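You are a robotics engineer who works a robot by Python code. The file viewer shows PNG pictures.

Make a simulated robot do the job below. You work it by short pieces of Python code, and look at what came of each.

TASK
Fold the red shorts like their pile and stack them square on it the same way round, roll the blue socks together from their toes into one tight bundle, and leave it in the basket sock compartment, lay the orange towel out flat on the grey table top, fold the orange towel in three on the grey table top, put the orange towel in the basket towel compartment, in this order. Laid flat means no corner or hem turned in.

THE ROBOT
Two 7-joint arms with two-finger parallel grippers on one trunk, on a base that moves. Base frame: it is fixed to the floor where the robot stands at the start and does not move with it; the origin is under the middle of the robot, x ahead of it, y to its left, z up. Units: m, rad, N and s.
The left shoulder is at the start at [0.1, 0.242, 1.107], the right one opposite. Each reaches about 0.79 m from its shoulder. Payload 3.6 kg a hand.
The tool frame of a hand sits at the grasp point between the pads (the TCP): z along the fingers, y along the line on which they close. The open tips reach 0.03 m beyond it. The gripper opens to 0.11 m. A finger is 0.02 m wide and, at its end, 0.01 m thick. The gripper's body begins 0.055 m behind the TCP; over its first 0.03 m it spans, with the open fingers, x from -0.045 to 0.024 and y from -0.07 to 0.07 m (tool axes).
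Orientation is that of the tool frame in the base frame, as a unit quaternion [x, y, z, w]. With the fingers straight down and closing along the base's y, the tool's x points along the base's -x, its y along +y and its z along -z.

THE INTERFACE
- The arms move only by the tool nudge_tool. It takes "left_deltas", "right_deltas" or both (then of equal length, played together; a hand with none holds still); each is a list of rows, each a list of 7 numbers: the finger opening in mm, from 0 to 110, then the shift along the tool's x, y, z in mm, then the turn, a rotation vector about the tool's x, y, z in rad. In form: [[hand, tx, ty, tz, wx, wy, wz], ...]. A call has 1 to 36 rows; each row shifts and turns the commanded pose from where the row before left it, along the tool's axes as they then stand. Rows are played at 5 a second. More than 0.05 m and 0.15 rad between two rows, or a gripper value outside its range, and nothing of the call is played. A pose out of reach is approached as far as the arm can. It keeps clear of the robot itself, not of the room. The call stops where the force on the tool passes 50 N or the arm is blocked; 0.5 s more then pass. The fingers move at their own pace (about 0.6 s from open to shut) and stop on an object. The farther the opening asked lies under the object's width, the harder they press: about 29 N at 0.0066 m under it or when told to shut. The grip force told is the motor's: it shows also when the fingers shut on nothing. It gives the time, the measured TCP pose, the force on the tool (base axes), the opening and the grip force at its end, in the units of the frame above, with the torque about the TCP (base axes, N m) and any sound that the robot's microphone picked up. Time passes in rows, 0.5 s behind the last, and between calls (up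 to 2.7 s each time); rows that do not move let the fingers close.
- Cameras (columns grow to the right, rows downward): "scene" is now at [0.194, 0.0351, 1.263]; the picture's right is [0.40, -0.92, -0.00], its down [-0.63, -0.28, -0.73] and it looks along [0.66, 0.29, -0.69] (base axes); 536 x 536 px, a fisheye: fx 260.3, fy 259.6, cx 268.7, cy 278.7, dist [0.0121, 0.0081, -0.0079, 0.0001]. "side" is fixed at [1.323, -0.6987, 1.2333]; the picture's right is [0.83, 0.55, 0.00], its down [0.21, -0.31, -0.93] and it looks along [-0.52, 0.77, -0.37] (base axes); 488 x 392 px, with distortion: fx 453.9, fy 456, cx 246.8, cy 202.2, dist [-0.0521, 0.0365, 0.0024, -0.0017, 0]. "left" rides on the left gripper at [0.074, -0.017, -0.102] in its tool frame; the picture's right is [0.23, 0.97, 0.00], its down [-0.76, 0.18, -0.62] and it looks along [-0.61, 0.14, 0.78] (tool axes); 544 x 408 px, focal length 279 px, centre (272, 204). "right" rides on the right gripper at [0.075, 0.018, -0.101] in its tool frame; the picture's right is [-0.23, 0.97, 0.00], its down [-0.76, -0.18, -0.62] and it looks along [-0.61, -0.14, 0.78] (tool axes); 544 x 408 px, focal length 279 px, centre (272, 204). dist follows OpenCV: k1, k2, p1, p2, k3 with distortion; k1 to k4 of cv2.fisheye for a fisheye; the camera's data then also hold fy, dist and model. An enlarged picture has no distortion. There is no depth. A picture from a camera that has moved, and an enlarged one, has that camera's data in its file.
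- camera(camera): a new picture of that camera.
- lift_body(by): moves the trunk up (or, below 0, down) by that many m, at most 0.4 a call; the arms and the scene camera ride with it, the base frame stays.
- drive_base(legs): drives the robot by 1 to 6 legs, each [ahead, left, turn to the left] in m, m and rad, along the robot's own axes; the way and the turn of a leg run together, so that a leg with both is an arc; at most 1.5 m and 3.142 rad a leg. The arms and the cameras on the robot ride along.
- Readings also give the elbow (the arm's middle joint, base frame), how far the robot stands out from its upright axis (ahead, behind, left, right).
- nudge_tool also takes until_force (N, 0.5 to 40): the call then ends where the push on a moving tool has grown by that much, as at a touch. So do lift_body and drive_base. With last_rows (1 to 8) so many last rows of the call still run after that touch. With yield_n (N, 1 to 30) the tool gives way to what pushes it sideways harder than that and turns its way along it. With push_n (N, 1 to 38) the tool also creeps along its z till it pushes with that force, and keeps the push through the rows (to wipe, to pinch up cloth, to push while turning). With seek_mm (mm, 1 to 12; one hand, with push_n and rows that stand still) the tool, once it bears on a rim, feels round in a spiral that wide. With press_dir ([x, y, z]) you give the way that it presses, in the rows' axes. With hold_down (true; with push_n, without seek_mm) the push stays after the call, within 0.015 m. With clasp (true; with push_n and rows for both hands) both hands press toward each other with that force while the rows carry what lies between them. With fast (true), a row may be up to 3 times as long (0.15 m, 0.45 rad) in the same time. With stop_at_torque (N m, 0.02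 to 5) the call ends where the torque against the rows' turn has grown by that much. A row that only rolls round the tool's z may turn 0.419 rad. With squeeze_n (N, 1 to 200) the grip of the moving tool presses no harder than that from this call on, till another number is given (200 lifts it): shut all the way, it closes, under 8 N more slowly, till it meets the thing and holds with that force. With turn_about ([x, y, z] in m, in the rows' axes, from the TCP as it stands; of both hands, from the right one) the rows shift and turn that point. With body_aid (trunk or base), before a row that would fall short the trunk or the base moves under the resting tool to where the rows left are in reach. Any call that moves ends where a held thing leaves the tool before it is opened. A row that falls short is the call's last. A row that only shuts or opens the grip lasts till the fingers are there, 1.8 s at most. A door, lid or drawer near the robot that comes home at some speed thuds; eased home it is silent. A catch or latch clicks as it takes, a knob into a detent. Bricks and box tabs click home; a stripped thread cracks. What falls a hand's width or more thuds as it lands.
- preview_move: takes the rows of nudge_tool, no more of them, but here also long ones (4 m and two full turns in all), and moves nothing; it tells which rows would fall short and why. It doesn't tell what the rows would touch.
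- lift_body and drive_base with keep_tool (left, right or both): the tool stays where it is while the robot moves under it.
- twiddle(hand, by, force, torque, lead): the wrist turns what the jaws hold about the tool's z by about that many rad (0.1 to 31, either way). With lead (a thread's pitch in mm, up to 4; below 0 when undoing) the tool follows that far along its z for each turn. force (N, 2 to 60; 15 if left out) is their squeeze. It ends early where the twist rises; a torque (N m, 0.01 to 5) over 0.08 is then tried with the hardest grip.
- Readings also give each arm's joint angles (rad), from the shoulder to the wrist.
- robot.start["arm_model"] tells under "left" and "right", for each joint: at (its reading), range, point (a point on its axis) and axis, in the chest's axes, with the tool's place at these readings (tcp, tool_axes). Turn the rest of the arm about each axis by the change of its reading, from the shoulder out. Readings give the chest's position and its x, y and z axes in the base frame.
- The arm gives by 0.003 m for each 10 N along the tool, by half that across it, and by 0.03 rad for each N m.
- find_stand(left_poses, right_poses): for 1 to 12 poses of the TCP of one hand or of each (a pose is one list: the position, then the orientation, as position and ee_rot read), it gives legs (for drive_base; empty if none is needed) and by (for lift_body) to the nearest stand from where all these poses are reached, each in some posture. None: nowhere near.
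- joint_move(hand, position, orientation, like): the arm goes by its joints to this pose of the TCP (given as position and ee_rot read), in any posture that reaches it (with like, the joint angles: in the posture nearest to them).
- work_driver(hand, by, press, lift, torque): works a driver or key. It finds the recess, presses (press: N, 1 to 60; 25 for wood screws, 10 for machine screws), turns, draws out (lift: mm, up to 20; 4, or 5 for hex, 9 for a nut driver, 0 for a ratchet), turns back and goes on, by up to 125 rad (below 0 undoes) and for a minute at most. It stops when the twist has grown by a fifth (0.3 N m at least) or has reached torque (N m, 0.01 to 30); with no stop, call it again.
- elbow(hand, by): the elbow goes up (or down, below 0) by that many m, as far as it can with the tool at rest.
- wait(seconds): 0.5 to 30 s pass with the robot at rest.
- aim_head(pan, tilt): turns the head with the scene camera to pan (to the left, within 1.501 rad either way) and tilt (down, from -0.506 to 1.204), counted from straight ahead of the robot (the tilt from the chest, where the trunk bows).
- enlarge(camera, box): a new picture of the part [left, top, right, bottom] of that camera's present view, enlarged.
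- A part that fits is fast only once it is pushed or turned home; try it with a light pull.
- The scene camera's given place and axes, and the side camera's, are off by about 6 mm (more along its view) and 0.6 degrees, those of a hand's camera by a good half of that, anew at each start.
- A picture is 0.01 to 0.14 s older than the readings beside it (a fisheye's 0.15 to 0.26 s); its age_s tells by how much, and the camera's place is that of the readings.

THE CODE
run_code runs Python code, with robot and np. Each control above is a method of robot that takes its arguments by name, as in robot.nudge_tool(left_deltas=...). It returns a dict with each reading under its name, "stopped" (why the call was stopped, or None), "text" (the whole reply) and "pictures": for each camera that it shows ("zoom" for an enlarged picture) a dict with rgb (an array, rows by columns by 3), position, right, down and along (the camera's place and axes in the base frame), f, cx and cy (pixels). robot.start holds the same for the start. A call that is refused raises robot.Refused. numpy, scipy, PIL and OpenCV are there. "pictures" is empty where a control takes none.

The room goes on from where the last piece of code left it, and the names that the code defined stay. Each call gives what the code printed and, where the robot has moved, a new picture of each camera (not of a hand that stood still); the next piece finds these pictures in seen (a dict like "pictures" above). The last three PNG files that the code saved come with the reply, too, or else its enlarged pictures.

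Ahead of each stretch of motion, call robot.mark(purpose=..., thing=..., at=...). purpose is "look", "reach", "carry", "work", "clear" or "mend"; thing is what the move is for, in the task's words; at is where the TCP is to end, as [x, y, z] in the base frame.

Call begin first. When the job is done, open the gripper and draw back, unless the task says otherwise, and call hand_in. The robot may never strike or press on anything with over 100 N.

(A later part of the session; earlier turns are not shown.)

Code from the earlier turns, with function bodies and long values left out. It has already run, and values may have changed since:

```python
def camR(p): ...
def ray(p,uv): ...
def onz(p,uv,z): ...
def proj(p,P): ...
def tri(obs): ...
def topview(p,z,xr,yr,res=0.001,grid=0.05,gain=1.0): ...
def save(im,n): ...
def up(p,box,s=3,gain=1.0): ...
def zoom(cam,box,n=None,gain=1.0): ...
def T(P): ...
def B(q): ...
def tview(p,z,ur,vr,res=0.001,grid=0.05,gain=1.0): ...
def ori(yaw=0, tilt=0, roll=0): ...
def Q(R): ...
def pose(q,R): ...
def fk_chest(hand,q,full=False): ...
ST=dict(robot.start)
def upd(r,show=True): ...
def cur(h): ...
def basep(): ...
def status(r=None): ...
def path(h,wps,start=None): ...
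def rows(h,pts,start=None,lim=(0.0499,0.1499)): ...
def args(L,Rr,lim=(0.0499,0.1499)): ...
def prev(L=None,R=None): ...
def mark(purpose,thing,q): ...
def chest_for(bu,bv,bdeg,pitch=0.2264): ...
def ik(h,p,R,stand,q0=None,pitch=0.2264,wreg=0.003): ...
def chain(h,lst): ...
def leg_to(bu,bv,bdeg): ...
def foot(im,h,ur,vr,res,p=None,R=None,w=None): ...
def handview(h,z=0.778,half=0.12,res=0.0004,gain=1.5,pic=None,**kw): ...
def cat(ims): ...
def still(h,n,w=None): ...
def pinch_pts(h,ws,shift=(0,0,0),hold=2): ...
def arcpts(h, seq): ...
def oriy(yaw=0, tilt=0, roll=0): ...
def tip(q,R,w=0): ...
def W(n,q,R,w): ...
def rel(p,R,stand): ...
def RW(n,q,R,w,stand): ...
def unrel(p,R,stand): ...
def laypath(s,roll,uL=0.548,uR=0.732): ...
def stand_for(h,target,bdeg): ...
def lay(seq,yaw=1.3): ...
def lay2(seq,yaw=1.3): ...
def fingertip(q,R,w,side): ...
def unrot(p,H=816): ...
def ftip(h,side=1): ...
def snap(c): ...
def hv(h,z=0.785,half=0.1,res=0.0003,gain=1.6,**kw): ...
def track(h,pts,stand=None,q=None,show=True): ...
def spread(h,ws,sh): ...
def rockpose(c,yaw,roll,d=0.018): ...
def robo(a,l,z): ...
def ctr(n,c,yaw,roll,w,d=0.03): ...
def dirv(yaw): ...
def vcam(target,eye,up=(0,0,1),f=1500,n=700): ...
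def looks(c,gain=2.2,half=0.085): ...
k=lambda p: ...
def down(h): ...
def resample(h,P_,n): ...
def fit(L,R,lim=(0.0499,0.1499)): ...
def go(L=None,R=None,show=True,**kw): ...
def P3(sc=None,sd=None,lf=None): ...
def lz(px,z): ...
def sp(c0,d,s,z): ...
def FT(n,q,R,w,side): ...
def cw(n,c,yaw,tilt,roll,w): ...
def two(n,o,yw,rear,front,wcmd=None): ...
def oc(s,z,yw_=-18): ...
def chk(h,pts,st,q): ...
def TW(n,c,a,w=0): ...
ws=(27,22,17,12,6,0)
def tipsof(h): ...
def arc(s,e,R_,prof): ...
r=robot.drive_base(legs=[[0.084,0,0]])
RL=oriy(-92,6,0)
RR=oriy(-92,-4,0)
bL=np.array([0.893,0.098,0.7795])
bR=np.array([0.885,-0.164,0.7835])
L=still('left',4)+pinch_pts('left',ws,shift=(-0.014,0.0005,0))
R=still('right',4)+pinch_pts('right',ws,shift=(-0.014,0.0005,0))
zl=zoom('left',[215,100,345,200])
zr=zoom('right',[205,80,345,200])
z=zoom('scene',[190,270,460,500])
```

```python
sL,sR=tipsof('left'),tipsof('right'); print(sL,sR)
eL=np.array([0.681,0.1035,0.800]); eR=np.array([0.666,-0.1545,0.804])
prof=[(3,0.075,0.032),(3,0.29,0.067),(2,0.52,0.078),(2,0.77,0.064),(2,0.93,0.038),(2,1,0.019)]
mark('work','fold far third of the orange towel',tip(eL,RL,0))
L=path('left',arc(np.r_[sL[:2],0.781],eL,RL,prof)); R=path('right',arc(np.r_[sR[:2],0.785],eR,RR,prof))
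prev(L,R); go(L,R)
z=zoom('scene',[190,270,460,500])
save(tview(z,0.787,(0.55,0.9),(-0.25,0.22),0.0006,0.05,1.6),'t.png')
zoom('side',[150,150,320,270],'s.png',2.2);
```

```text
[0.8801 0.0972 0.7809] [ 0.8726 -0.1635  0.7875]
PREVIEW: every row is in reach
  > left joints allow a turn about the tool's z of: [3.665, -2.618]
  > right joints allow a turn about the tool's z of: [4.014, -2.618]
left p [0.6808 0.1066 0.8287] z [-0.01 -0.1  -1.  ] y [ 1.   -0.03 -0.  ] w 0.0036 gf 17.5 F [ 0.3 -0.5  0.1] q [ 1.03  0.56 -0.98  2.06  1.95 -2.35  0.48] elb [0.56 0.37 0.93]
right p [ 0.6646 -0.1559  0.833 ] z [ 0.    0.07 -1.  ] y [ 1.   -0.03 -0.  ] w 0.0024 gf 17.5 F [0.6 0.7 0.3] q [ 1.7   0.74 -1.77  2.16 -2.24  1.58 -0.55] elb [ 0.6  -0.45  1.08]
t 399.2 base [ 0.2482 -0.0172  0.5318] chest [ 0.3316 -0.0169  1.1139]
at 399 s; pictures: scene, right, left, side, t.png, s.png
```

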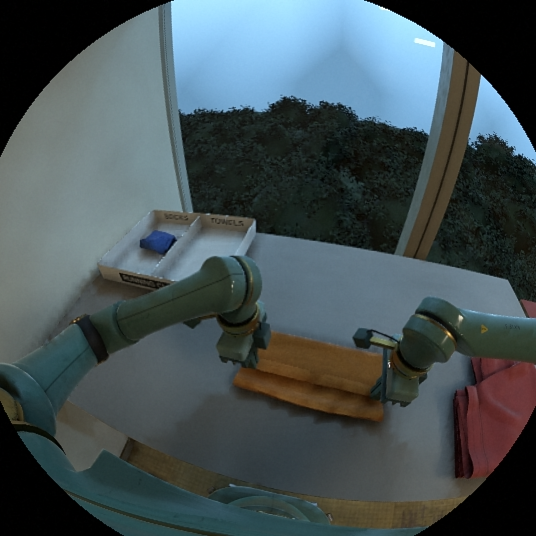

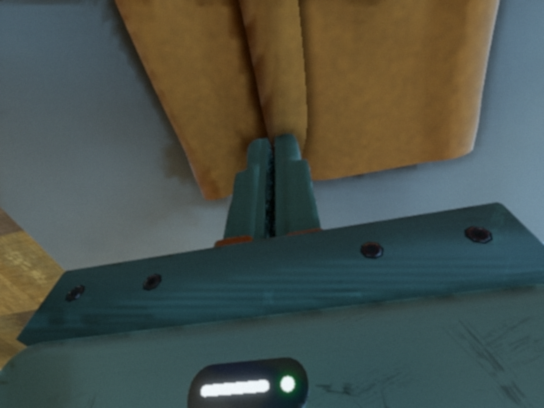

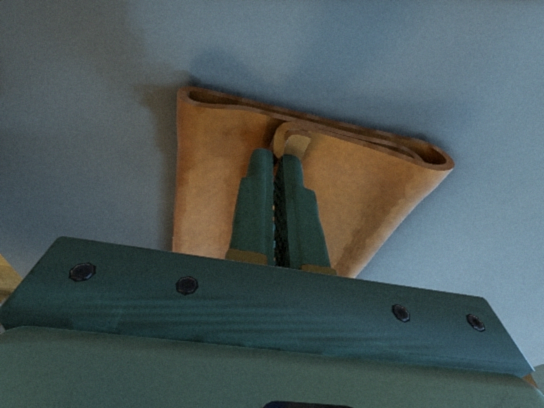

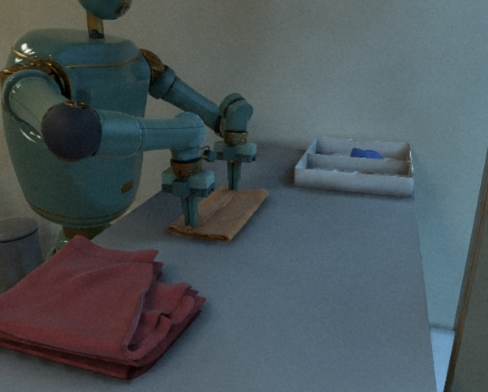

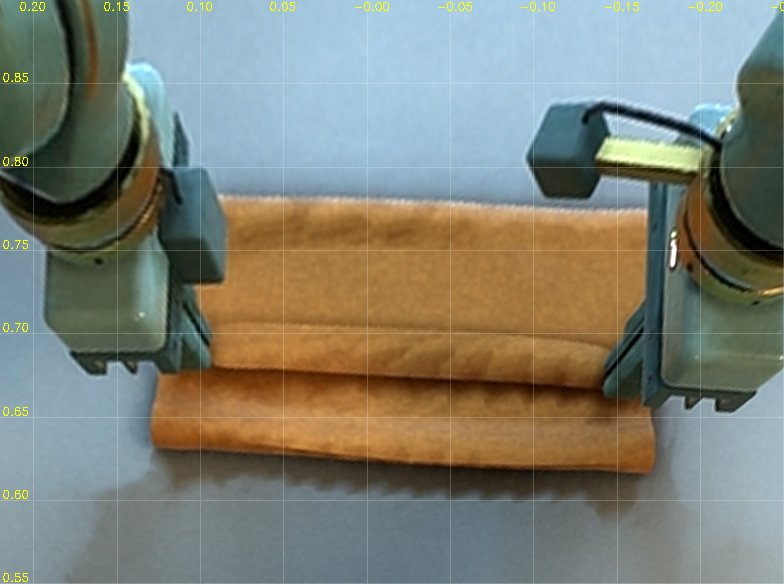

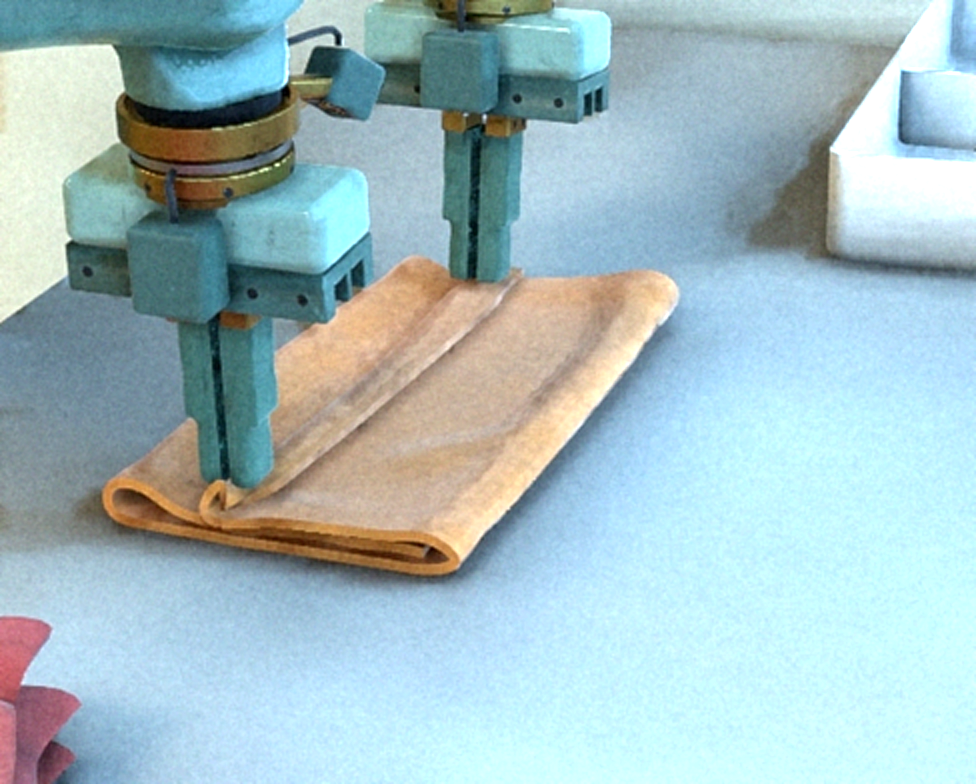

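```python
fL=eL+[-0.007,0,0.005]; fR=eR+[-0.007,0,0.005]
mark('work','lay down the far hem of the orange towel',tip(fL,RL,0))
L=path('left',[W(2,fL,RL,0),W(3,fL,RL,92)]); R=path('right',[W(2,fR,RR,0),W(3,fR,RR,92)])
go(L,R)
z=zoom('scene',[190,270,460,500])
save(tview(z,0.787,(0.55,0.9),(-0.25,0.22),0.0006,0.05,1.6),'t.png')
zoom('side',[150,150,320,270],'s.png',2.2);
```

```text
> left joints allow a turn about the tool's z of: [3.665, -2.618]
  > right joints allow a turn about the tool's z of: [4.014, -2.618]
left p [0.6743 0.1072 0.8361] z [-0.01 -0.11 -0.99] y [ 1.   -0.03 -0.  ] w 0.0917 gf 0.0 F [ 0.1 -0.  -0.5] q [ 1.04  0.57 -0.99  2.09  1.98 -2.34  0.5 ] elb [0.56 0.38 0.93]
right p [ 0.6595 -0.1565  0.839 ] z [-0.    0.07 -1.  ] y [ 1.   -0.04 -0.01] w 0.0924 gf 0.1 F [ 0.4  0.1 -0.1] q [ 1.71  0.75 -1.76  2.18 -2.23  1.6  -0.55] elb [ 0.6  -0.45  1.08]
t 401.0 base [ 0.2482 -0.0172  0.5318] chest [ 0.3316 -0.0168  1.1139]
at 401 s; pictures: scene, right, left, side, t.png, s.png
```

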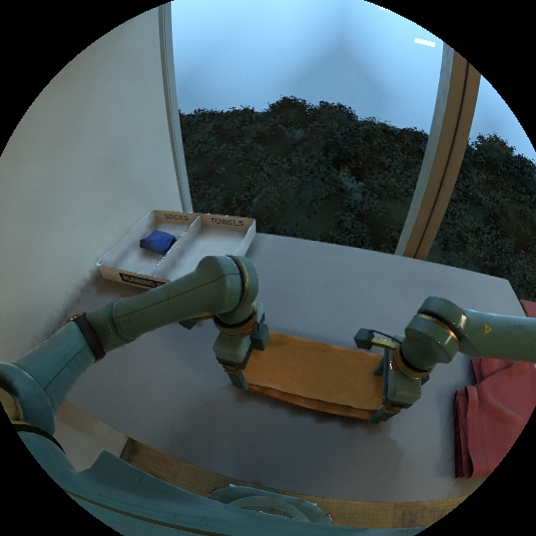

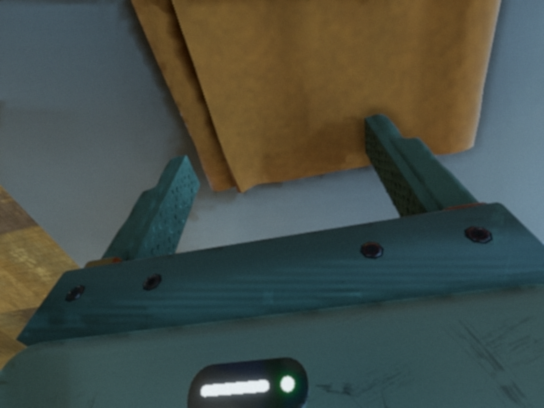

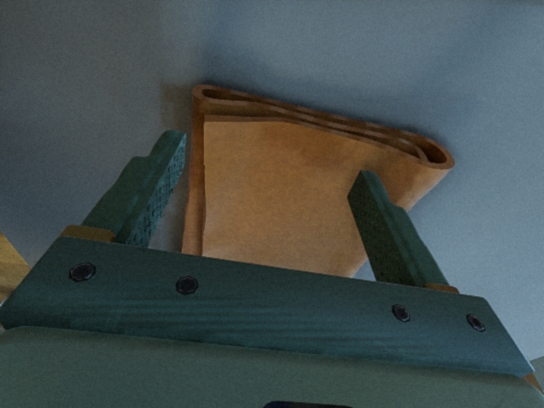

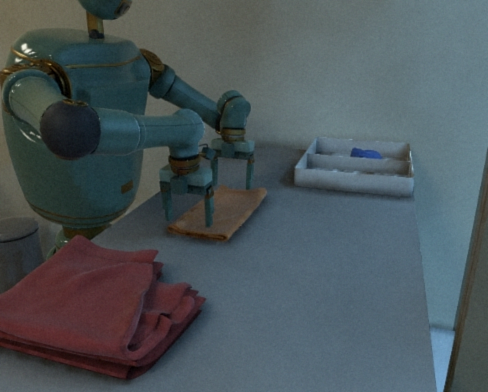

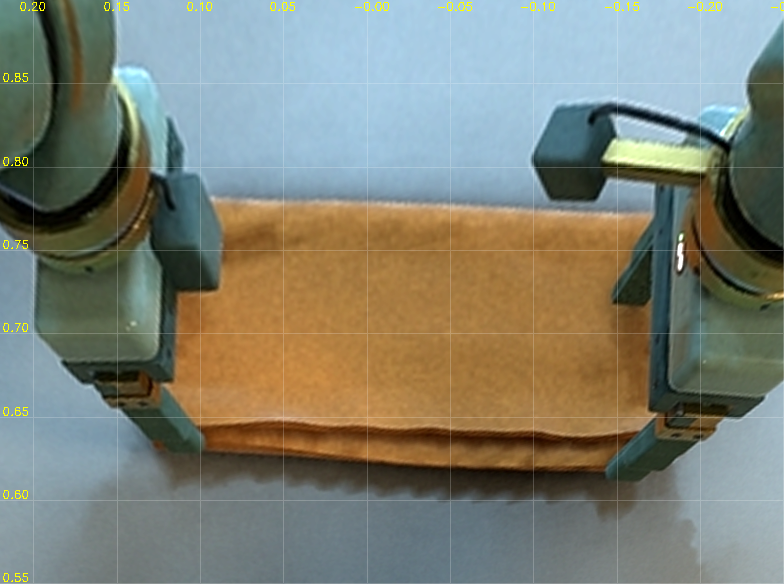

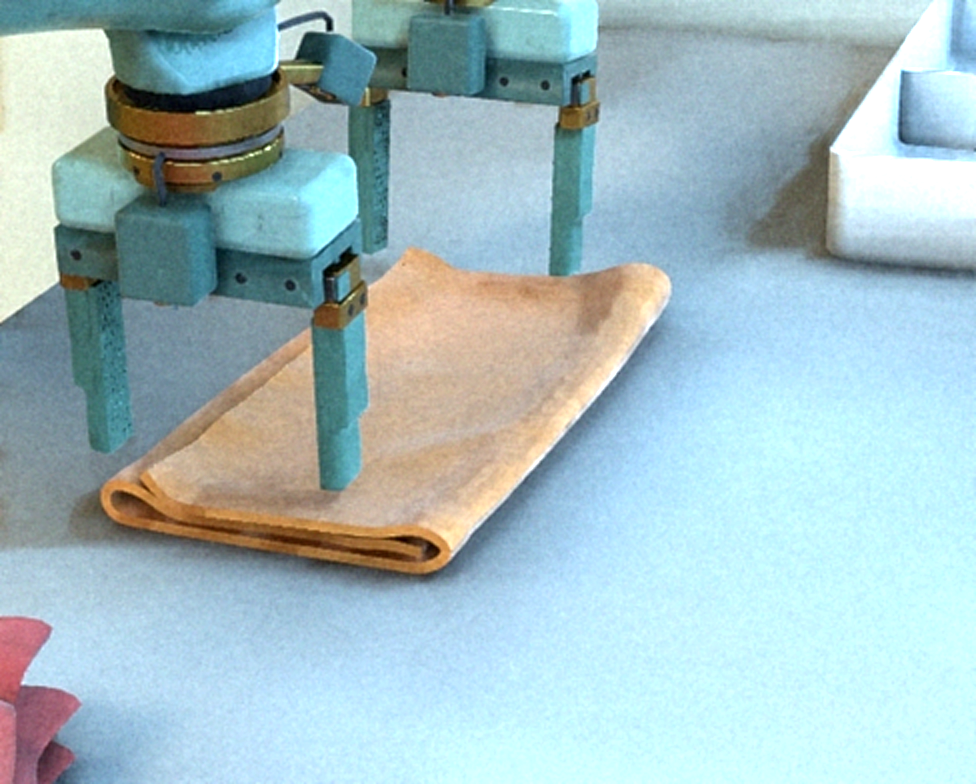

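```python
z=zoom('scene',[70,190,290,330],'z.png',1.3)
save(cat([tview(z,0.835,(0.78,1.22),(0.18,0.70),0.0008,0.05,1.3),tview(z,0.783,(0.78,1.22),(0.18,0.70),0.0008,0.05,1.3)]),'t.png')
qL=np.array(ST['left_joint angles']); qR=np.array(ST['right_joint angles'])
def seq(h,items,q,show=True):
    """items: (stand,tips,(yaw,tilt,roll)); interpolates so the IK stays on its branch"""
    res=[];prevp=None
    for st_,c_,a_ in items:
        c_=np.array(c_,float);a_=np.array(a_,float);st_=np.array(st_,float)
        steps=[(st_,c_,a_)] if prevp is None else [tuple(p0+(p1-p0)*f for p0,p1 in zip(prevp,(st_,c_,a_))) for f in (0.25,0.5,0.75,1)]
        for s_,cc,aa in steps:
            R_=oriy(*aa); q,e,er,elb,wr=track(h,[(cc-0.03*T(R_[:,2]),R_,0)],stand=tuple(s_),q=q)[0]
        prevp=(st_,c_,a_); res.append((q,e,er,elb,wr))
        if show: print(h[0],c_,a_,np.round(q,2),round(e,3),round(er,3),'elb',elb.round(2),'wr',wr.round(2))
    return res
s0=tuple(basep()); s1=(0.17,-0.017,0.5)
for s2,tL,tR in (((0.25,0.22,25),35,40),((0.25,0.27,20),30,45)):
    print(s2)
    seq('left',[(s0,(0.674,0.104,0.806),(-92,6,0)),(s1,(0.59,0.09,0.83),(-92,6,20)),(s1,(0.635,0.064,0.79),(-92,5,38)),(s1,(0.73,0.06,0.95),(-92,10,20)),(s2,(0.89,0.42,1.0),(0,tL+15,10)),(s2,(0.89,0.41,0.905),(0,tL,10)),(s2,(0.89,0.29,0.80),(0,tL,10))],qL)
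    seq('right',[(s0,(0.66,-0.154,0.809),(-92,-4,0)),(s1,(0.58,-0.13,0.83),(-92,0,20)),(s1,(0.63,-0.105,0.79),(-92,5,38)),(s1,(0.725,-0.11,0.95),(-92,10,20)),(s2,(1.055,0.42,1.0),(0,tR+15,25)),(s2,(1.055,0.41,0.905),(0,tR,25)),(s2,(1.055,0.29,0.80),(0,tR,20))],qR)
```

```text
(0.25, 0.22, 25)
l [0.674 0.104 0.806] [-92.   6.   0.] [ 1.05  0.57 -0.99  2.1   1.98 -2.34  0.51] 0.0 0.0 elb [0.56 0.38 0.93] wr [0.67 0.13 1.02]
l [0.59 0.09 0.83] [-92.   6.  20.] [ 0.98  0.57 -1.03  2.38  1.65 -2.39  0.64] 0.0 0.0 elb [0.47 0.38 0.92] wr [0.52 0.12 1.04]
l [0.635 0.064 0.79 ] [-92.   5.  38.] [ 0.86  0.53 -1.19  2.28  0.89 -2.04  0.36] 0.0 0.0 elb [0.45 0.36 0.88] wr [0.5  0.09 0.96]
l [0.73 0.06 0.95] [-92.  10.  20.] [ 1.42  0.41 -0.95  1.85  1.88 -2.25  0.32] 0.0 0.0 elb [0.55 0.33 1.02] wr [0.66 0.1  1.15]
l [0.89 0.42 1.  ] [ 0. 50. 10.] [ 1.43 -0.06 -0.99  1.44  0.94 -1.81  1.15] 0.0 0.0 elb [0.53 0.57 1.01] wr [0.72 0.4  1.14]
l [0.89  0.41  0.905] [ 0. 35. 10.] [ 1.39 -0.17 -1.03  1.17  1.01 -1.82  1.11] 0.0 0.0 elb [0.53 0.53 1.  ] wr [0.76 0.38 1.08]
l [0.89 0.29 0.8 ] [ 0. 35. 10.] [ 1.46 -0.37 -1.57  0.89  1.04 -1.37  1.32] 0.011 0.044 elb [0.54 0.47 1.01] wr [0.75 0.27 0.98]
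r [ 0.66  -0.154  0.809] [-92.  -4.   0.] [ 1.71  0.75 -1.76  2.19 -2.23  1.6  -0.55] 0.0 0.0 elb [ 0.6  -0.45  1.08] wr [ 0.66 -0.17  1.03]
r [ 0.58 -0.13  0.83] [-92.   0.  20.] [ 1.81  0.59 -1.87  2.4  -2.68  1.79 -0.21] 0.0 0.0 elb [ 0.55 -0.41  1.1 ] wr [ 0.5  -0.13  1.04]
r [ 0.63  -0.105  0.79 ] [-92.   5.  38.] [ 2.05  0.12 -2.36  2.23 -2.83  1.61  0.39] 0.0 0.0 elb [ 0.58 -0.27  1.16] wr [ 0.5  -0.08  0.96]
r [ 0.725 -0.11   0.95 ] [-92.  10.  20.] [ 2.31  0.3  -2.05  1.78 -1.98  1.56 -0.56] 0.0 0.0 elb [ 0.55 -0.32  1.25] wr [ 0.65 -0.07  1.15]
r [1.055 0.42  1.   ] [ 0. 55. 25.] [ 2.16  0.22 -2.27  1.14 -2.33  0.89 -1.33] 0.0 0.0 elb [0.73 0.13 1.2 ] wr [0.87 0.37 1.11]
r [1.055 0.41  0.905] [ 0. 40. 25.] [ 1.97  0.28 -2.17  1.   -2.01  0.73 -1.69] 0.0 0.0 elb [0.75 0.12 1.14] wr [0.91 0.34 1.06]
r [1.055 0.29  0.8  ] [ 0. 40. 20.] [ 1.87  0.53 -2.25  1.22 -2.35  0.61 -1.44] 0.0 0.0 elb [0.76 0.04 1.11] wr [0.91 0.23 0.96]
(0.25, 0.27, 20)
l [0.674 0.104 0.806] [-92.   6.   0.] [ 1.05  0.57 -0.99  2.1   1.98 -2.34  0.51] 0.0 0.0 elb [0.56 0.38 0.93] wr [0.67 0.13 1.02]
l [0.59 0.09 0.83] [-92.   6.  20.] [ 0.98  0.57 -1.03  2.38  1.65 -2.39  0.64] 0.0 0.0 elb [0.47 0.38 0.92] wr [0.52 0.12 1.04]
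l [0.635 0.064 0.79 ] [-92.   5.  38.] [ 0.86  0.53 -1.19  2.28  0.89 -2.04  0.36] 0.0 0.0 elb [0.45 0.36 0.88] wr [0.5  0.09 0.96]
l [0.73 0.06 0.95] [-92.  10.  20.] [ 1.42  0.41 -0.95  1.85  1.88 -2.25  0.32] 0.0 0.0 elb [0.55 0.33 1.02] wr [0.66 0.1  1.15]
l [0.89 0.42 1.  ] [ 0. 45. 10.] [ 1.5  -0.07 -1.03  1.42  1.09 -1.98  1.34] 0.0 0.0 elb [0.56 0.59 1.03] wr [0.73 0.39 1.15]
l [0.89  0.41  0.905] [ 0. 30. 10.] [ 1.45 -0.18 -1.07  1.13  1.15 -1.95  1.28] 0.0 0.0 elb [0.56 0.55 1.02] wr [0.78 0.38 1.09]
l [0.89 0.29 0.8 ] [ 0. 30. 10.] [ 1.49 -0.37 -1.57  0.88  1.16 -1.45  1.39] 0.018 0.078 elb [0.56 0.49 1.02] wr [0.76 0.28 0.99]
r [ 0.66  -0.154  0.809] [-92.  -4.   0.] [ 1.71  0.75 -1.76  2.19 -2.23  1.6  -0.55] 0.0 0.0 elb [ 0.6  -0.45  1.08] wr [ 0.66 -0.17  1.03]
r [ 0.58 -0.13  0.83] [-92.   0.  20.] [ 1.81  0.59 -1.87  2.4  -2.68  1.79 -0.21] 0.0 0.0 elb [ 0.55 -0.41  1.1 ] wr [ 0.5  -0.13  1.04]
r [ 0.63  -0.105  0.79 ] [-92.   5.  38.] [ 2.05  0.12 -2.36  2.23 -2.83  1.61  0.39] 0.0 0.0 elb [ 0.58 -0.27  1.16] wr [ 0.5  -0.08  0.96]
r [ 0.725 -0.11   0.95 ] [-92.  10.  20.] [ 2.31  0.3  -2.05  1.78 -1.98  1.56 -0.56] 0.0 0.0 elb [ 0.55 -0.32  1.25] wr [ 0.65 -0.07  1.15]
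r [1.055 0.42  1.   ] [ 0. 60. 25.] [ 2.17  0.19 -2.3   1.22 -2.5   0.9  -1.18] 0.0 0.0 elb [0.72 0.14 1.2 ] wr [0.86 0.37 1.1 ]
r [1.055 0.41  0.905] [ 0. 45. 25.] [ 2.    0.25 -2.24  1.09 -2.18  0.67 -1.46] 0.0 0.0 elb [0.74 0.13 1.15] wr [0.9  0.34 1.05]
r [1.055 0.29  0.8  ] [ 0. 45. 20.] [ 1.86  0.5  -2.29  1.25 -2.57  0.59 -1.24] 0.0 0.0 elb [0.74 0.05 1.11] wr [0.9  0.24 0.95]
at 401 s; pictures: z.png, t.png
```

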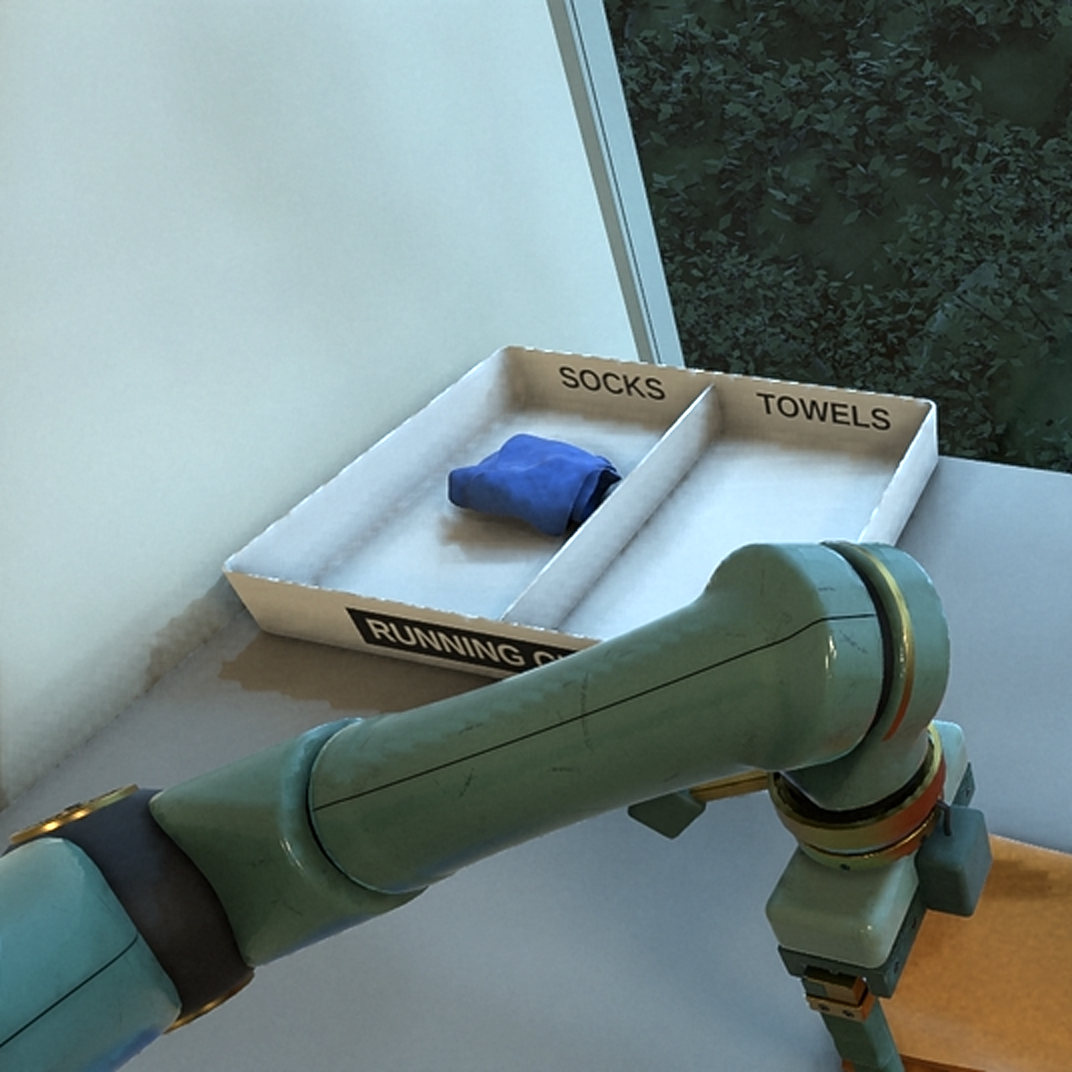

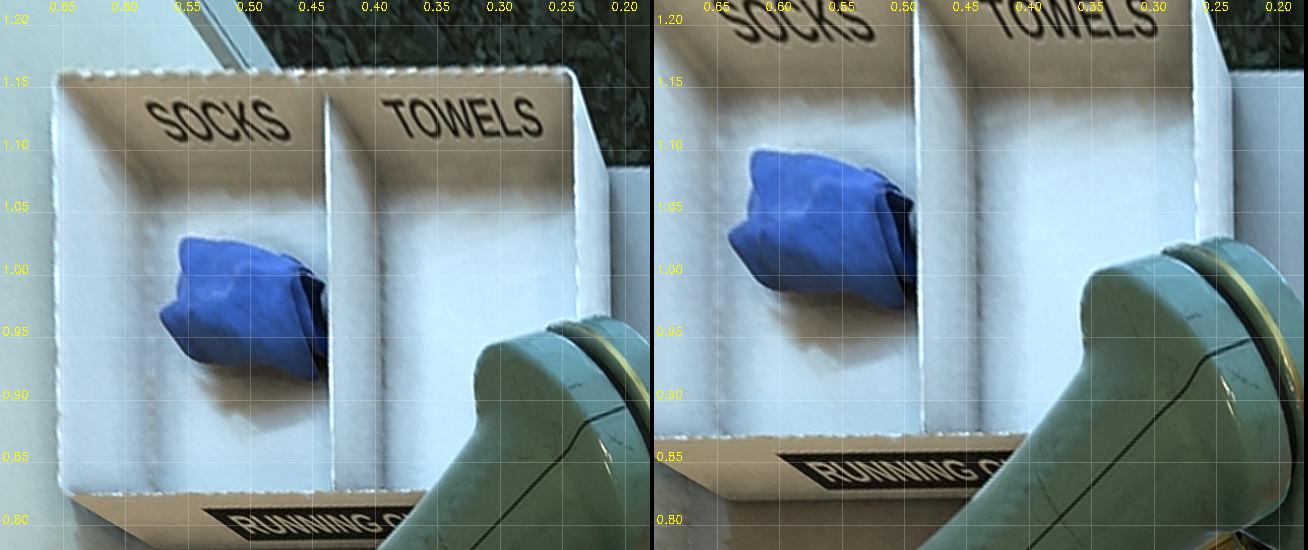

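```python
qL0=np.array([1.43,-0.06,-0.99,1.44,0.94,-1.81,1.15]); qR0=np.array([2.16,0.22,-2.27,1.14,-2.33,0.89,-1.33])
for bv in (0.10,0.15,0.20,0.25):
  for hd in (10,15,20,25):
    s2=(0.25,bv,hd)
    a=seq('left',[(s2,(0.876,0.42,0.99),(0,45,10)),(s2,(0.876,0.41,0.905),(0,40,10)),(s2,(0.876,0.29,0.812),(0,37,8))],qL0,False)
    b=seq('right',[(s2,(1.056,0.42,0.99),(0,48,30)),(s2,(1.056,0.41,0.905),(0,42,30)),(s2,(1.056,0.29,0.815),(0,34,25))],qR0,False)
    print(bv,hd,'L q2',[round(x[0][1],2) for x in a],'q4',[round(x[0][3],2) for x in a],'e',round(max(x[1] for x in a),3),'elb v',round(max(x[3][1] for x in a),2),'| R q4',[round(x[0][3],2) for x in b],'q6',[round(x[0][5],2) for x in b],'e',round(max(x[1] for x in b),3))
```

```text
0.1 10 L q2 [np.float64(0.52), np.float64(0.5), np.float64(0.25)] q4 [np.float64(1.82), np.float64(1.76), np.float64(1.6)] e 0.0 elb v 0.54 | R q4 [np.float64(0.37), np.float64(0.31), np.float64(0.19)] q6 [np.float64(0.69), np.float64(0.6), np.float64(0.67)] e 0.069
0.1 15 L q2 [np.float64(0.43), np.float64(0.41), np.float64(0.15)] q4 [np.float64(1.72), np.float64(1.65), np.float64(1.49)] e 0.0 elb v 0.54 | R q4 [np.float64(0.23), np.float64(0.19), np.float64(0.19)] q6 [np.float64(0.72), np.float64(0.64), np.float64(0.73)] e 0.049
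0.1 20 L q2 [np.float64(0.3), np.float64(0.28), np.float64(0.03)] q4 [np.float64(1.61), np.float64(1.54), np.float64(1.36)] e 0.0 elb v 0.53 | R q4 [np.float64(0.19), np.float64(0.19), np.float64(0.3)] q6 [np.float64(0.78), np.float64(0.68), np.float64(0.79)] e 0.03
0.1 25 L q2 [np.float64(0.17), np.float64(0.15), np.float64(-0.1)] q4 [np.float64(1.49), np.float64(1.41), np.float64(1.22)] e 0.0 elb v 0.52 | R q4 [np.float64(0.2), np.float64(0.19), np.float64(0.06)] q6 [np.float64(0.84), np.float64(0.74), np.float64(0.81)] e 0.016
0.15 10 L q2 [np.float64(0.43), np.float64(0.41), np.float64(0.15)] q4 [np.float64(1.83), np.float64(1.76), np.float64(1.54)] e 0.0 elb v 0.56 | R q4 [np.float64(0.29), np.float64(0.21), np.float64(0.19)] q6 [np.float64(0.73), np.float64(0.63), np.float64(0.72)] e 0.042
0.15 15 L q2 [np.float64(0.33), np.float64(0.31), np.float64(0.04)] q4 [np.float64(1.72), np.float64(1.65), np.float64(1.42)] e 0.0 elb v 0.56 | R q4 [np.float64(0.19), np.float64(0.19), np.float64(0.39)] q6 [np.float64(0.76), np.float64(0.67), np.float64(0.78)] e 0.023
0.15 20 L q2 [np.float64(0.2), np.float64(0.18), np.float64(-0.08)] q4 [np.float64(1.61), np.float64(1.53), np.float64(1.28)] e 0.0 elb v 0.55 | R q4 [np.float64(0.2), np.float64(0.19), np.float64(0.77)] q6 [np.float64(0.81), np.float64(0.71), np.float64(0.7)] e 0.004
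0.15 25 L q2 [np.float64(0.08), np.float64(0.06), np.float64(-0.21)] q4 [np.float64(1.49), np.float64(1.41), np.float64(1.14)] e 0.0 elb v 0.54 | R q4 [np.float64(0.73), np.float64(0.67), np.float64(0.98)] q6 [np.float64(0.82), np.float64(0.7), np.float64(0.61)] e 0.0
0.2 10 L q2 [np.float64(0.33), np.float64(0.32), np.float64(0.04)] q4 [np.float64(1.81), np.float64(1.73), np.float64(1.44)] e 0.0 elb v 0.58 | R q4 [np.float64(0.19), np.float64(0.19), np.float64(0.34)] q6 [np.float64(0.74), np.float64(0.66), np.float64(0.75)] e 0.018
0.2 15 L q2 [np.float64(0.2), np.float64(0.19), np.float64(-0.08)] q4 [np.float64(1.7), np.float64(1.62), np.float64(1.32)] e 0.0 elb v 0.57 | R q4 [np.float64(0.49), np.float64(0.29), np.float64(0.76)] q6 [np.float64(0.78), np.float64(0.7), np.float64(0.65)] e 0.0
0.2 20 L q2 [np.float64(0.09), np.float64(0.07), np.float64(-0.21)] q4 [np.float64(1.59), np.float64(1.5), np.float64(1.17)] e 0.0 elb v 0.57 | R q4 [np.float64(0.82), np.float64(0.75), np.float64(0.97)] q6 [np.float64(0.78), np.float64(0.67), np.float64(0.58)] e 0.0
0.2 25 L q2 [np.float64(-0.03), np.float64(-0.05), np.float64(-0.34)] q4 [np.float64(1.46), np.float64(1.37), np.float64(1.02)] e 0.0 elb v 0.56 | R q4 [np.float64(1.03), np.float64(0.98), np.float64(1.13)] q6 [np.float64(0.79), np.float64(0.66), np.float64(0.53)] e 0.0
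0.25 10 L q2 [np.float64(0.19), np.float64(0.19), np.float64(-0.1)] q4 [np.float64(1.76), np.float64(1.68), np.float64(1.32)] e 0.0 elb v 0.59 | R q4 [np.float64(0.59), np.float64(0.43), np.float64(0.7)] q6 [np.float64(0.75), np.float64(0.67), np.float64(0.65)] e 0.0
0.25 15 L q2 [np.float64(0.07), np.float64(0.07), np.float64(-0.22)] q4 [np.float64(1.65), np.float64(1.56), np.float64(1.18)] e 0.0 elb v 0.58 | R q4 [np.float64(0.88), np.float64(0.8), np.float64(0.93)] q6 [np.float64(0.74), np.float64(0.63), np.float64(0.57)] e 0.0
0.25 20 L q2 [np.float64(-0.04), np.float64(-0.04), np.float64(-0.35)] q4 [np.float64(1.53), np.float64(1.44), np.float64(1.02)] e 0.0 elb v 0.58 | R q4 [np.float64(1.07), np.float64(1.01), np.float64(1.1)] q6 [np.float64(0.75), np.float64(0.62), np.float64(0.51)] e 0.0
0.25 25 L q2 [np.float64(-0.15), np.float64(-0.16), np.float64(-0.37)] q4 [np.float64(1.41), np.float64(1.31), np.float64(0.99)] e 0.011 elb v 0.57 | R q4 [np.float64(1.23), np.float64(1.18), np.float64(1.24)] q6 [np.float64(0.77), np.float64(0.63), np.float64(0.46)] e 0.0
at 401 s; pictures: none, as the robot has not moved
```

```python
import linecache
ks=[k for k in linecache.cache if k.startswith('<')]
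print(len(ks),ks[:3],ks[-3:])
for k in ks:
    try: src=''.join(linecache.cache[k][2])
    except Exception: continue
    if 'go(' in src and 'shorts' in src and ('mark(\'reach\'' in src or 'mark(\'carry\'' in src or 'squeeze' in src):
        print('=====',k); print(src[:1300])
```

```text
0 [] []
at 401 s; pictures: none, as the robot has not moved
```

```python
f2=lambda xs:' '.join('%.2f'%x for x in xs)
for bv in (0.18,0.21,0.24,0.27):
  for hd in (16,20,24,28):
    s2=(0.25,bv,hd)
    a=seq('left',[(s2,(0.870,0.42,0.99),(0,40,10)),(s2,(0.870,0.41,0.905),(0,36,10)),(s2,(0.870,0.295,0.812),(0,34,5))],qL0,False)
    b=seq('right',[(s2,(1.086,0.42,0.99),(0,52,30)),(s2,(1.086,0.41,0.905),(0,47,30)),(s2,(1.086,0.295,0.818),(0,38,25))],qR0,False)
    print(bv,hd,'L q2',f2([x[0][1] for x in a]),'q4',f2([x[0][3] for x in a]),'e %.3f'%max(x[1] for x in a),'elb v %.2f'%max(x[3][1] for x in a),'| R q4',f2([x[0][3] for x in b]),'q6',f2([x[0][5] for x in b]),'e %.3f'%max(x[1] for x in b))
save(cat([hv('left',0.792,0.11,0.0004),hv('right',0.796,0.11,0.0004)]),'h.png')
```

```text
0.18 16 L q2 0.22 0.21 -0.02 q4 1.64 1.59 1.35 e 0.000 elb v 0.56 | R q4 0.19 0.19 0.20 q6 0.72 0.62 0.70 e 0.020
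0.18 20 L q2 0.11 0.10 -0.13 q4 1.55 1.49 1.24 e 0.000 elb v 0.55 | R q4 0.20 0.19 0.67 q6 0.74 0.63 0.66 e 0.005
0.18 24 L q2 0.01 -0.00 -0.23 q4 1.45 1.38 1.12 e 0.000 elb v 0.55 | R q4 0.66 0.59 0.86 q6 0.75 0.63 0.55 e 0.000
0.18 28 L q2 -0.09 -0.10 -0.34 q4 1.34 1.27 0.99 e 0.000 elb v 0.54 | R q4 0.87 0.82 1.01 q6 0.77 0.64 0.51 e 0.000
0.21 16 L q2 0.14 0.14 -0.10 q4 1.62 1.56 1.29 e 0.000 elb v 0.57 | R q4 0.20 0.19 0.58 q6 0.72 0.61 0.66 e 0.006
0.21 20 L q2 0.04 0.03 -0.21 q4 1.53 1.46 1.17 e 0.000 elb v 0.56 | R q4 0.65 0.56 0.81 q6 0.73 0.61 0.55 e 0.000
0.21 24 L q2 -0.06 -0.07 -0.31 q4 1.43 1.36 1.05 e 0.000 elb v 0.56 | R q4 0.86 0.81 0.97 q6 0.74 0.62 0.50 e 0.000
0.21 28 L q2 -0.16 -0.17 -0.37 q4 1.32 1.24 0.93 e 0.002 elb v 0.55 | R q4 1.02 0.98 1.10 q6 0.76 0.63 0.46 e 0.000
0.24 16 L q2 0.06 0.06 -0.18 q4 1.59 1.52 1.21 e 0.000 elb v 0.58 | R q4 0.62 0.52 0.73 q6 0.70 0.59 0.56 e 0.000
0.24 20 L q2 -0.04 -0.04 -0.29 q4 1.49 1.42 1.09 e 0.000 elb v 0.57 | R q4 0.85 0.78 0.91 q6 0.71 0.59 0.50 e 0.000
0.24 24 L q2 -0.13 -0.14 -0.37 q4 1.39 1.32 0.95 e 0.000 elb v 0.56 | R q4 1.01 0.96 1.05 q6 0.73 0.60 0.45 e 0.000
0.24 28 L q2 -0.22 -0.23 -0.37 q4 1.29 1.20 0.99 e 0.014 elb v 0.56 | R q4 1.15 1.10 1.16 q6 0.76 0.63 0.42 e 0.000
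0.27 16 L q2 -0.02 -0.02 -0.27 q4 1.55 1.48 1.12 e 0.000 elb v 0.58 | R q4 0.82 0.74 0.83 q6 0.68 0.57 0.51 e 0.000
0.27 20 L q2 -0.11 -0.11 -0.37 q4 1.45 1.37 0.98 e 0.000 elb v 0.58 | R q4 0.99 0.93 0.99 q6 0.69 0.57 0.45 e 0.000
0.27 24 L q2 -0.21 -0.21 -0.37 q4 1.35 1.26 0.99 e 0.011 elb v 0.57 | R q4 1.13 1.07 1.11 q6 0.72 0.59 0.40 e 0.000
0.27 28 L q2 -0.24 -0.27 -0.37 q4 1.24 1.15 1.04 e 0.027 elb v 0.58 | R q4 1.25 1.20 1.21 q6 0.75 0.62 0.37 e 0.000
at 401 s; pictures: h.png
```

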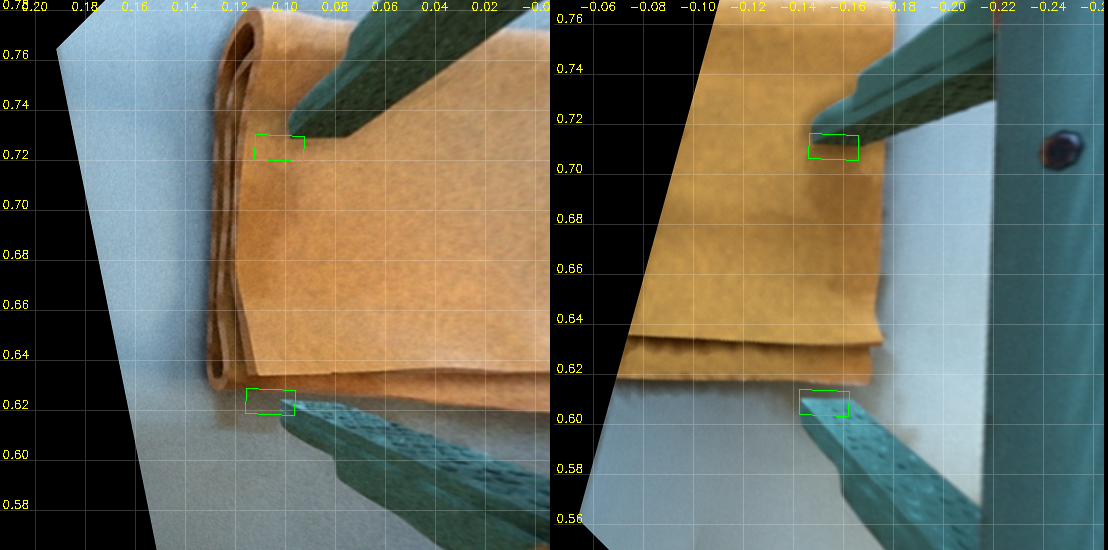

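```python
S2=(0.25,0.22,22)
G0=oriy(-92,15,6)
gL=np.array([0.6245-0.004+0.027,0.089,0.780]); gR=np.array([0.615-0.004+0.027,-0.124,0.784])
def TR(n,c,a,st,w=0):
    R_=oriy(*a); p,S=rel(np.array(c,float)-0.03*T(R_[:,2]),R_,st); return (n,p,S,w)
wl=[W(2,gL+[0,0,0.02],G0,54),W(1,gL,G0,54),TW(2,(0.668,0.088,0.785),(-92,15,16)),TW(3,(0.74,0.085,0.93),(-92,20,10)),TR(9,(0.870,0.42,0.975),(0,40,10),S2),TR(3,(0.870,0.41,0.89),(0,36,10),S2),TR(4,(0.870,0.315,0.812),(0,33,5),S2),TR(3,(0.86,0.30,0.88),(0,33,5),S2,70)]
wr=[W(2,gR+[0,0,0.02],G0,54),W(1,gR,G0,54),TW(2,(0.659,-0.125,0.789),(-92,15,16)),TW(3,(0.732,-0.126,0.934),(-92,20,10)),TR(9,(1.081,0.42,0.979),(0,50,28),S2),TR(3,(1.081,0.41,0.894),(0,45,28),S2),TR(4,(1.081,0.315,0.818),(0,38,22),S2),TR(3,(1.06,0.29,0.885),(0,38,22),S2,70)]
t=prev(path('left',wl),path('right',wr))
```

```text
PREVIEW: every row is in reach
at 401 s; pictures: scene, side
```

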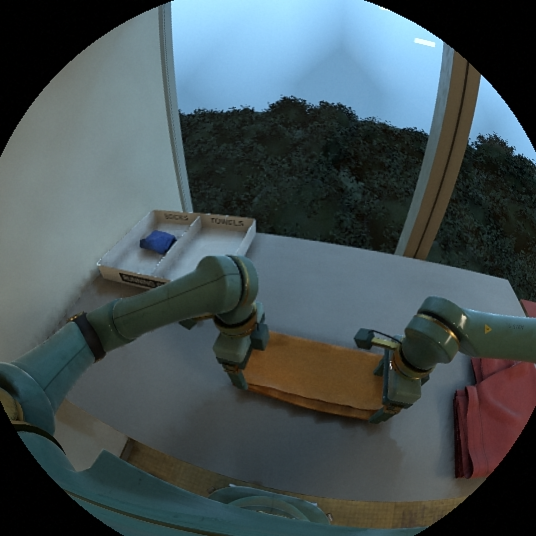

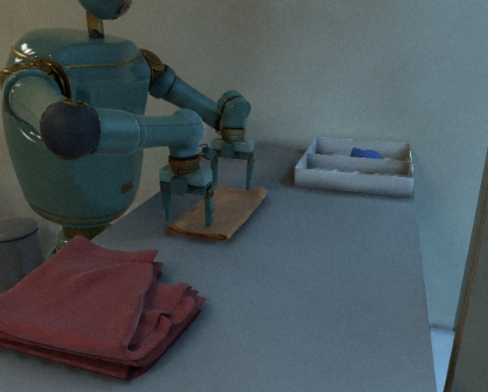

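```python
mark('reach','folded orange towel, near crease',tip(gL,G0,54))
L=path('left',[W(4,gL+[0,0,0.05],G0,54)]); R=path('right',[W(4,gR+[0,0,0.05],G0,54)])
go(L,R,show=False)
r=robot.wait(seconds=1.5); upd(r)
save(cat([hv('left',0.792,0.07,0.00025),hv('right',0.796,0.07,0.00025)]),'h.png')
z=zoom('scene',[190,270,460,500])
save(tview(z,0.787,(0.55,0.9),(-0.25,0.22),0.0006,0.05,1.6),'t.png')
zoom('side',[150,150,320,270],'s.png',2.2);
```

```text
left p [0.6443 0.0968 0.865 ] z [ 0.1  -0.26 -0.96] y [ 0.99 -0.03  0.11] w 0.0538 gf 0.0 F [0.2 0.  0. ] q [ 0.93  0.61 -0.86  2.32  1.89 -2.26  0.5 ] elb [0.53 0.39 0.92]
right p [ 0.6351 -0.1156  0.8692] z [ 0.09 -0.26 -0.96] y [ 0.99 -0.04  0.11] w 0.0545 gf 0.0 F [ 0.4 -0.1 -0.3] q [ 1.88  0.38 -1.86  2.17 -2.31  1.95 -0.34] elb [ 0.65 -0.34  1.13]
t 403.9 base [ 0.2482 -0.0172  0.5318] chest [ 0.3317 -0.0167  1.1137]
at 404 s; pictures: scene, right, left, side, h.png, t.png, s.png
```

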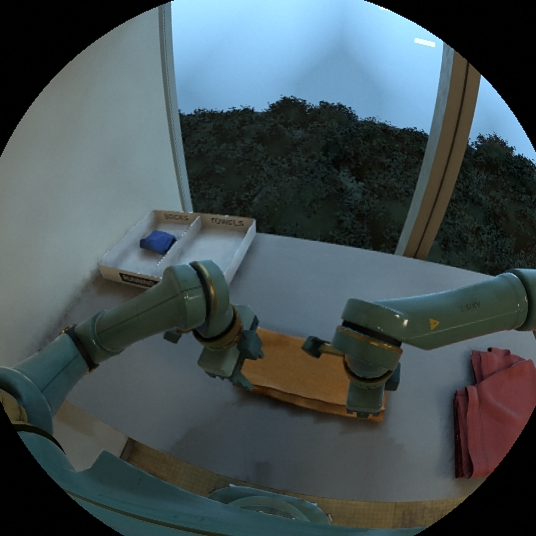

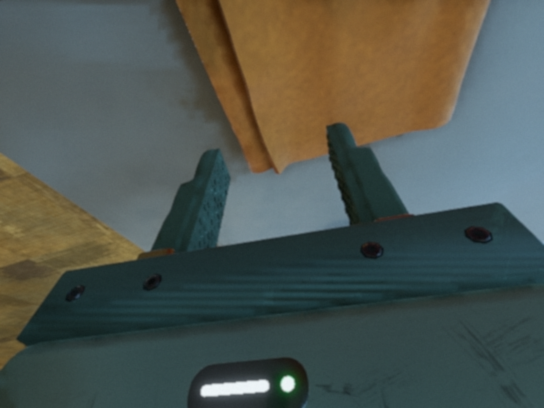

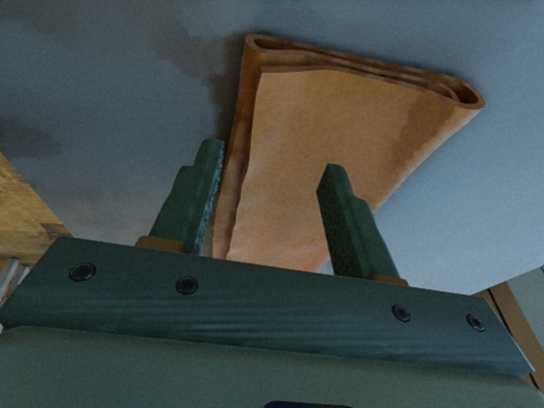

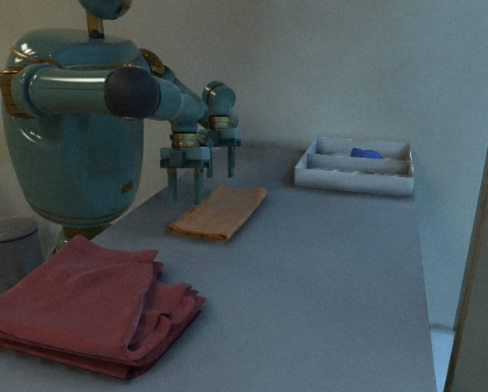

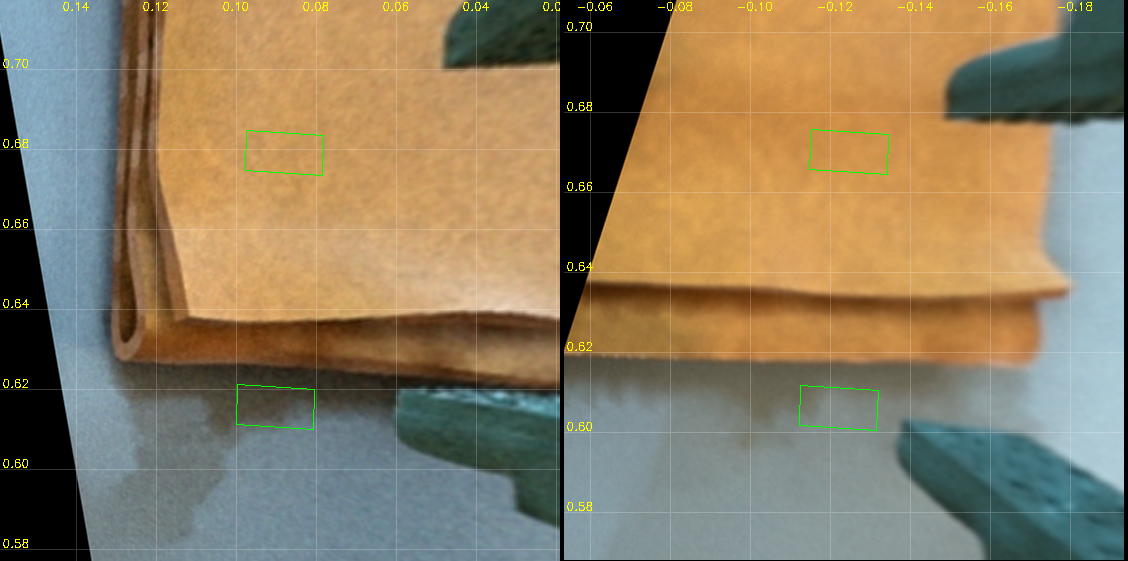

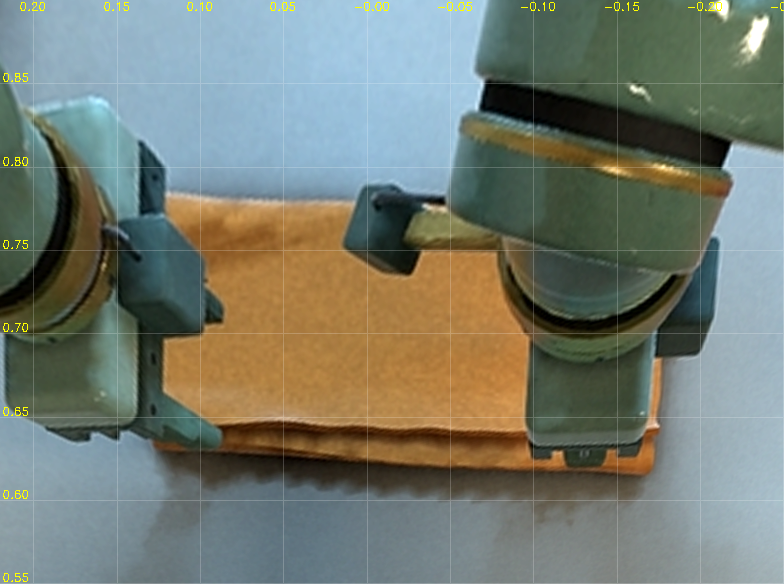

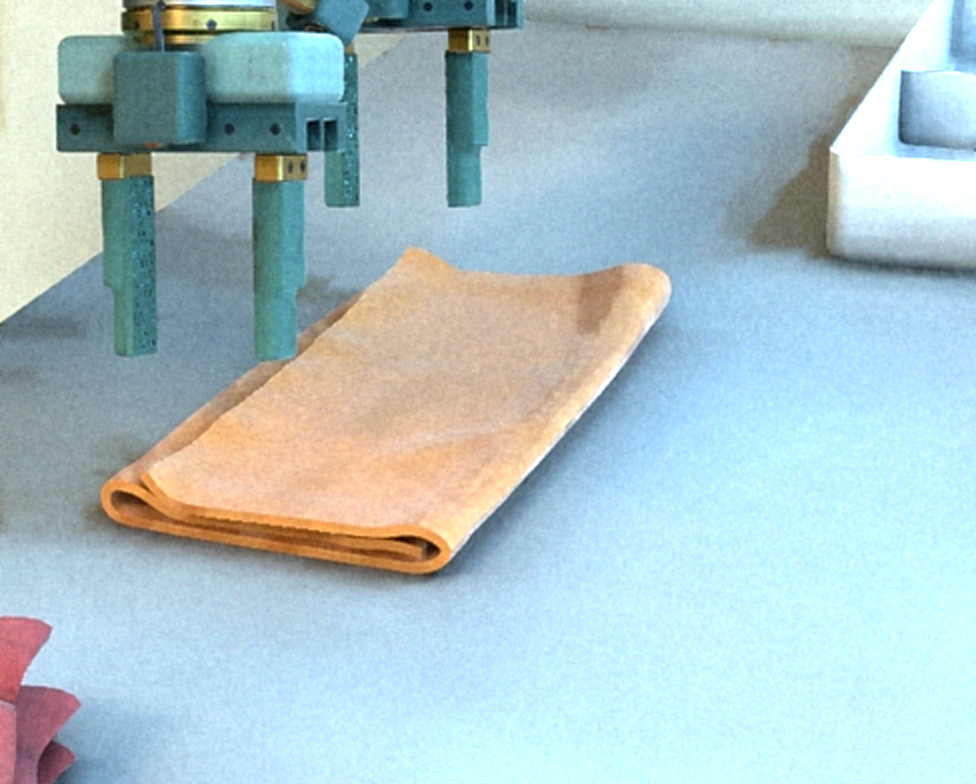

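```python
gL=gL+[-0.001,0.001,0]
L=path('left',[W(3,gL+[0,0,0.014],G0,54),W(3,gL+[0,0,-0.002],G0,54)]); R=path('right',[W(3,gR+[0,0,0.014],G0,54),W(3,gR+[0,0,-0.002],G0,54)])
go(L,R,until_force=3)
for h in('left','right'):
    p,R_=cur(h); c=tipsof(h); y=T(R_[:,1]); x=T(R_[:,0]); w=ST[h+'_width']
    print(h,'rear low',(c-y*(w/2+0.01)+0.01*x).round(4),'front low',(c+y*w/2+0.01*x).round(4))
zl=zoom('left',[170,20,420,210]); zr=zoom('right',[170,50,420,240])
save(cat([np.clip(zl['rgb']*1.5,0,255).astype(np.uint8),np.clip(zr['rgb']*1.5,0,255).astype(np.uint8)]),'h.png')
zoom('side',[150,160,290,260],'s.png',2.2);
```

```text
STOPPED: stopped in row 6 (right hand): the force on the tool changed by as much as was asked; the commanded pose now lies on the row's line, as far along as the tool got
  > left joints allow a turn about the tool's z of: [3.491, -2.618]
  > right joints allow a turn about the tool's z of: [3.665, -2.967]
  > stopped in row 6 (right hand): the force on the tool changed by as much as was asked; the commanded pose now lies on the row's line, as far along as the tool got
left p [0.6435 0.0981 0.8152] z [ 0.09 -0.26 -0.96] y [ 0.99 -0.03  0.1 ] w 0.0538 gf 0.0 F [-0.3 -0.   1.2] q [ 0.74  0.58 -0.81  2.26  1.69 -2.2   0.32] elb [0.5  0.38 0.88]
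right p [ 0.6353 -0.1163  0.8207] z [ 0.09 -0.26 -0.96] y [ 0.99 -0.03  0.11] w 0.0545 gf 0.2 F [ 0.1 -0.1  2.1] q [ 1.78  0.36 -1.94  2.13 -2.41  1.87 -0.3 ] elb [ 0.66 -0.34  1.1 ]
t 406.8 base [ 0.2482 -0.0172  0.5318] chest [ 0.3314 -0.0168  1.1136]
left rear low [0.6101 0.1012 0.7801] front low [0.6735 0.099  0.7865]
right rear low [ 0.6017 -0.1132  0.7853] front low [ 0.6658 -0.1154  0.7922]
at 407 s; pictures: scene, right, left, side, h.png, s.png
```

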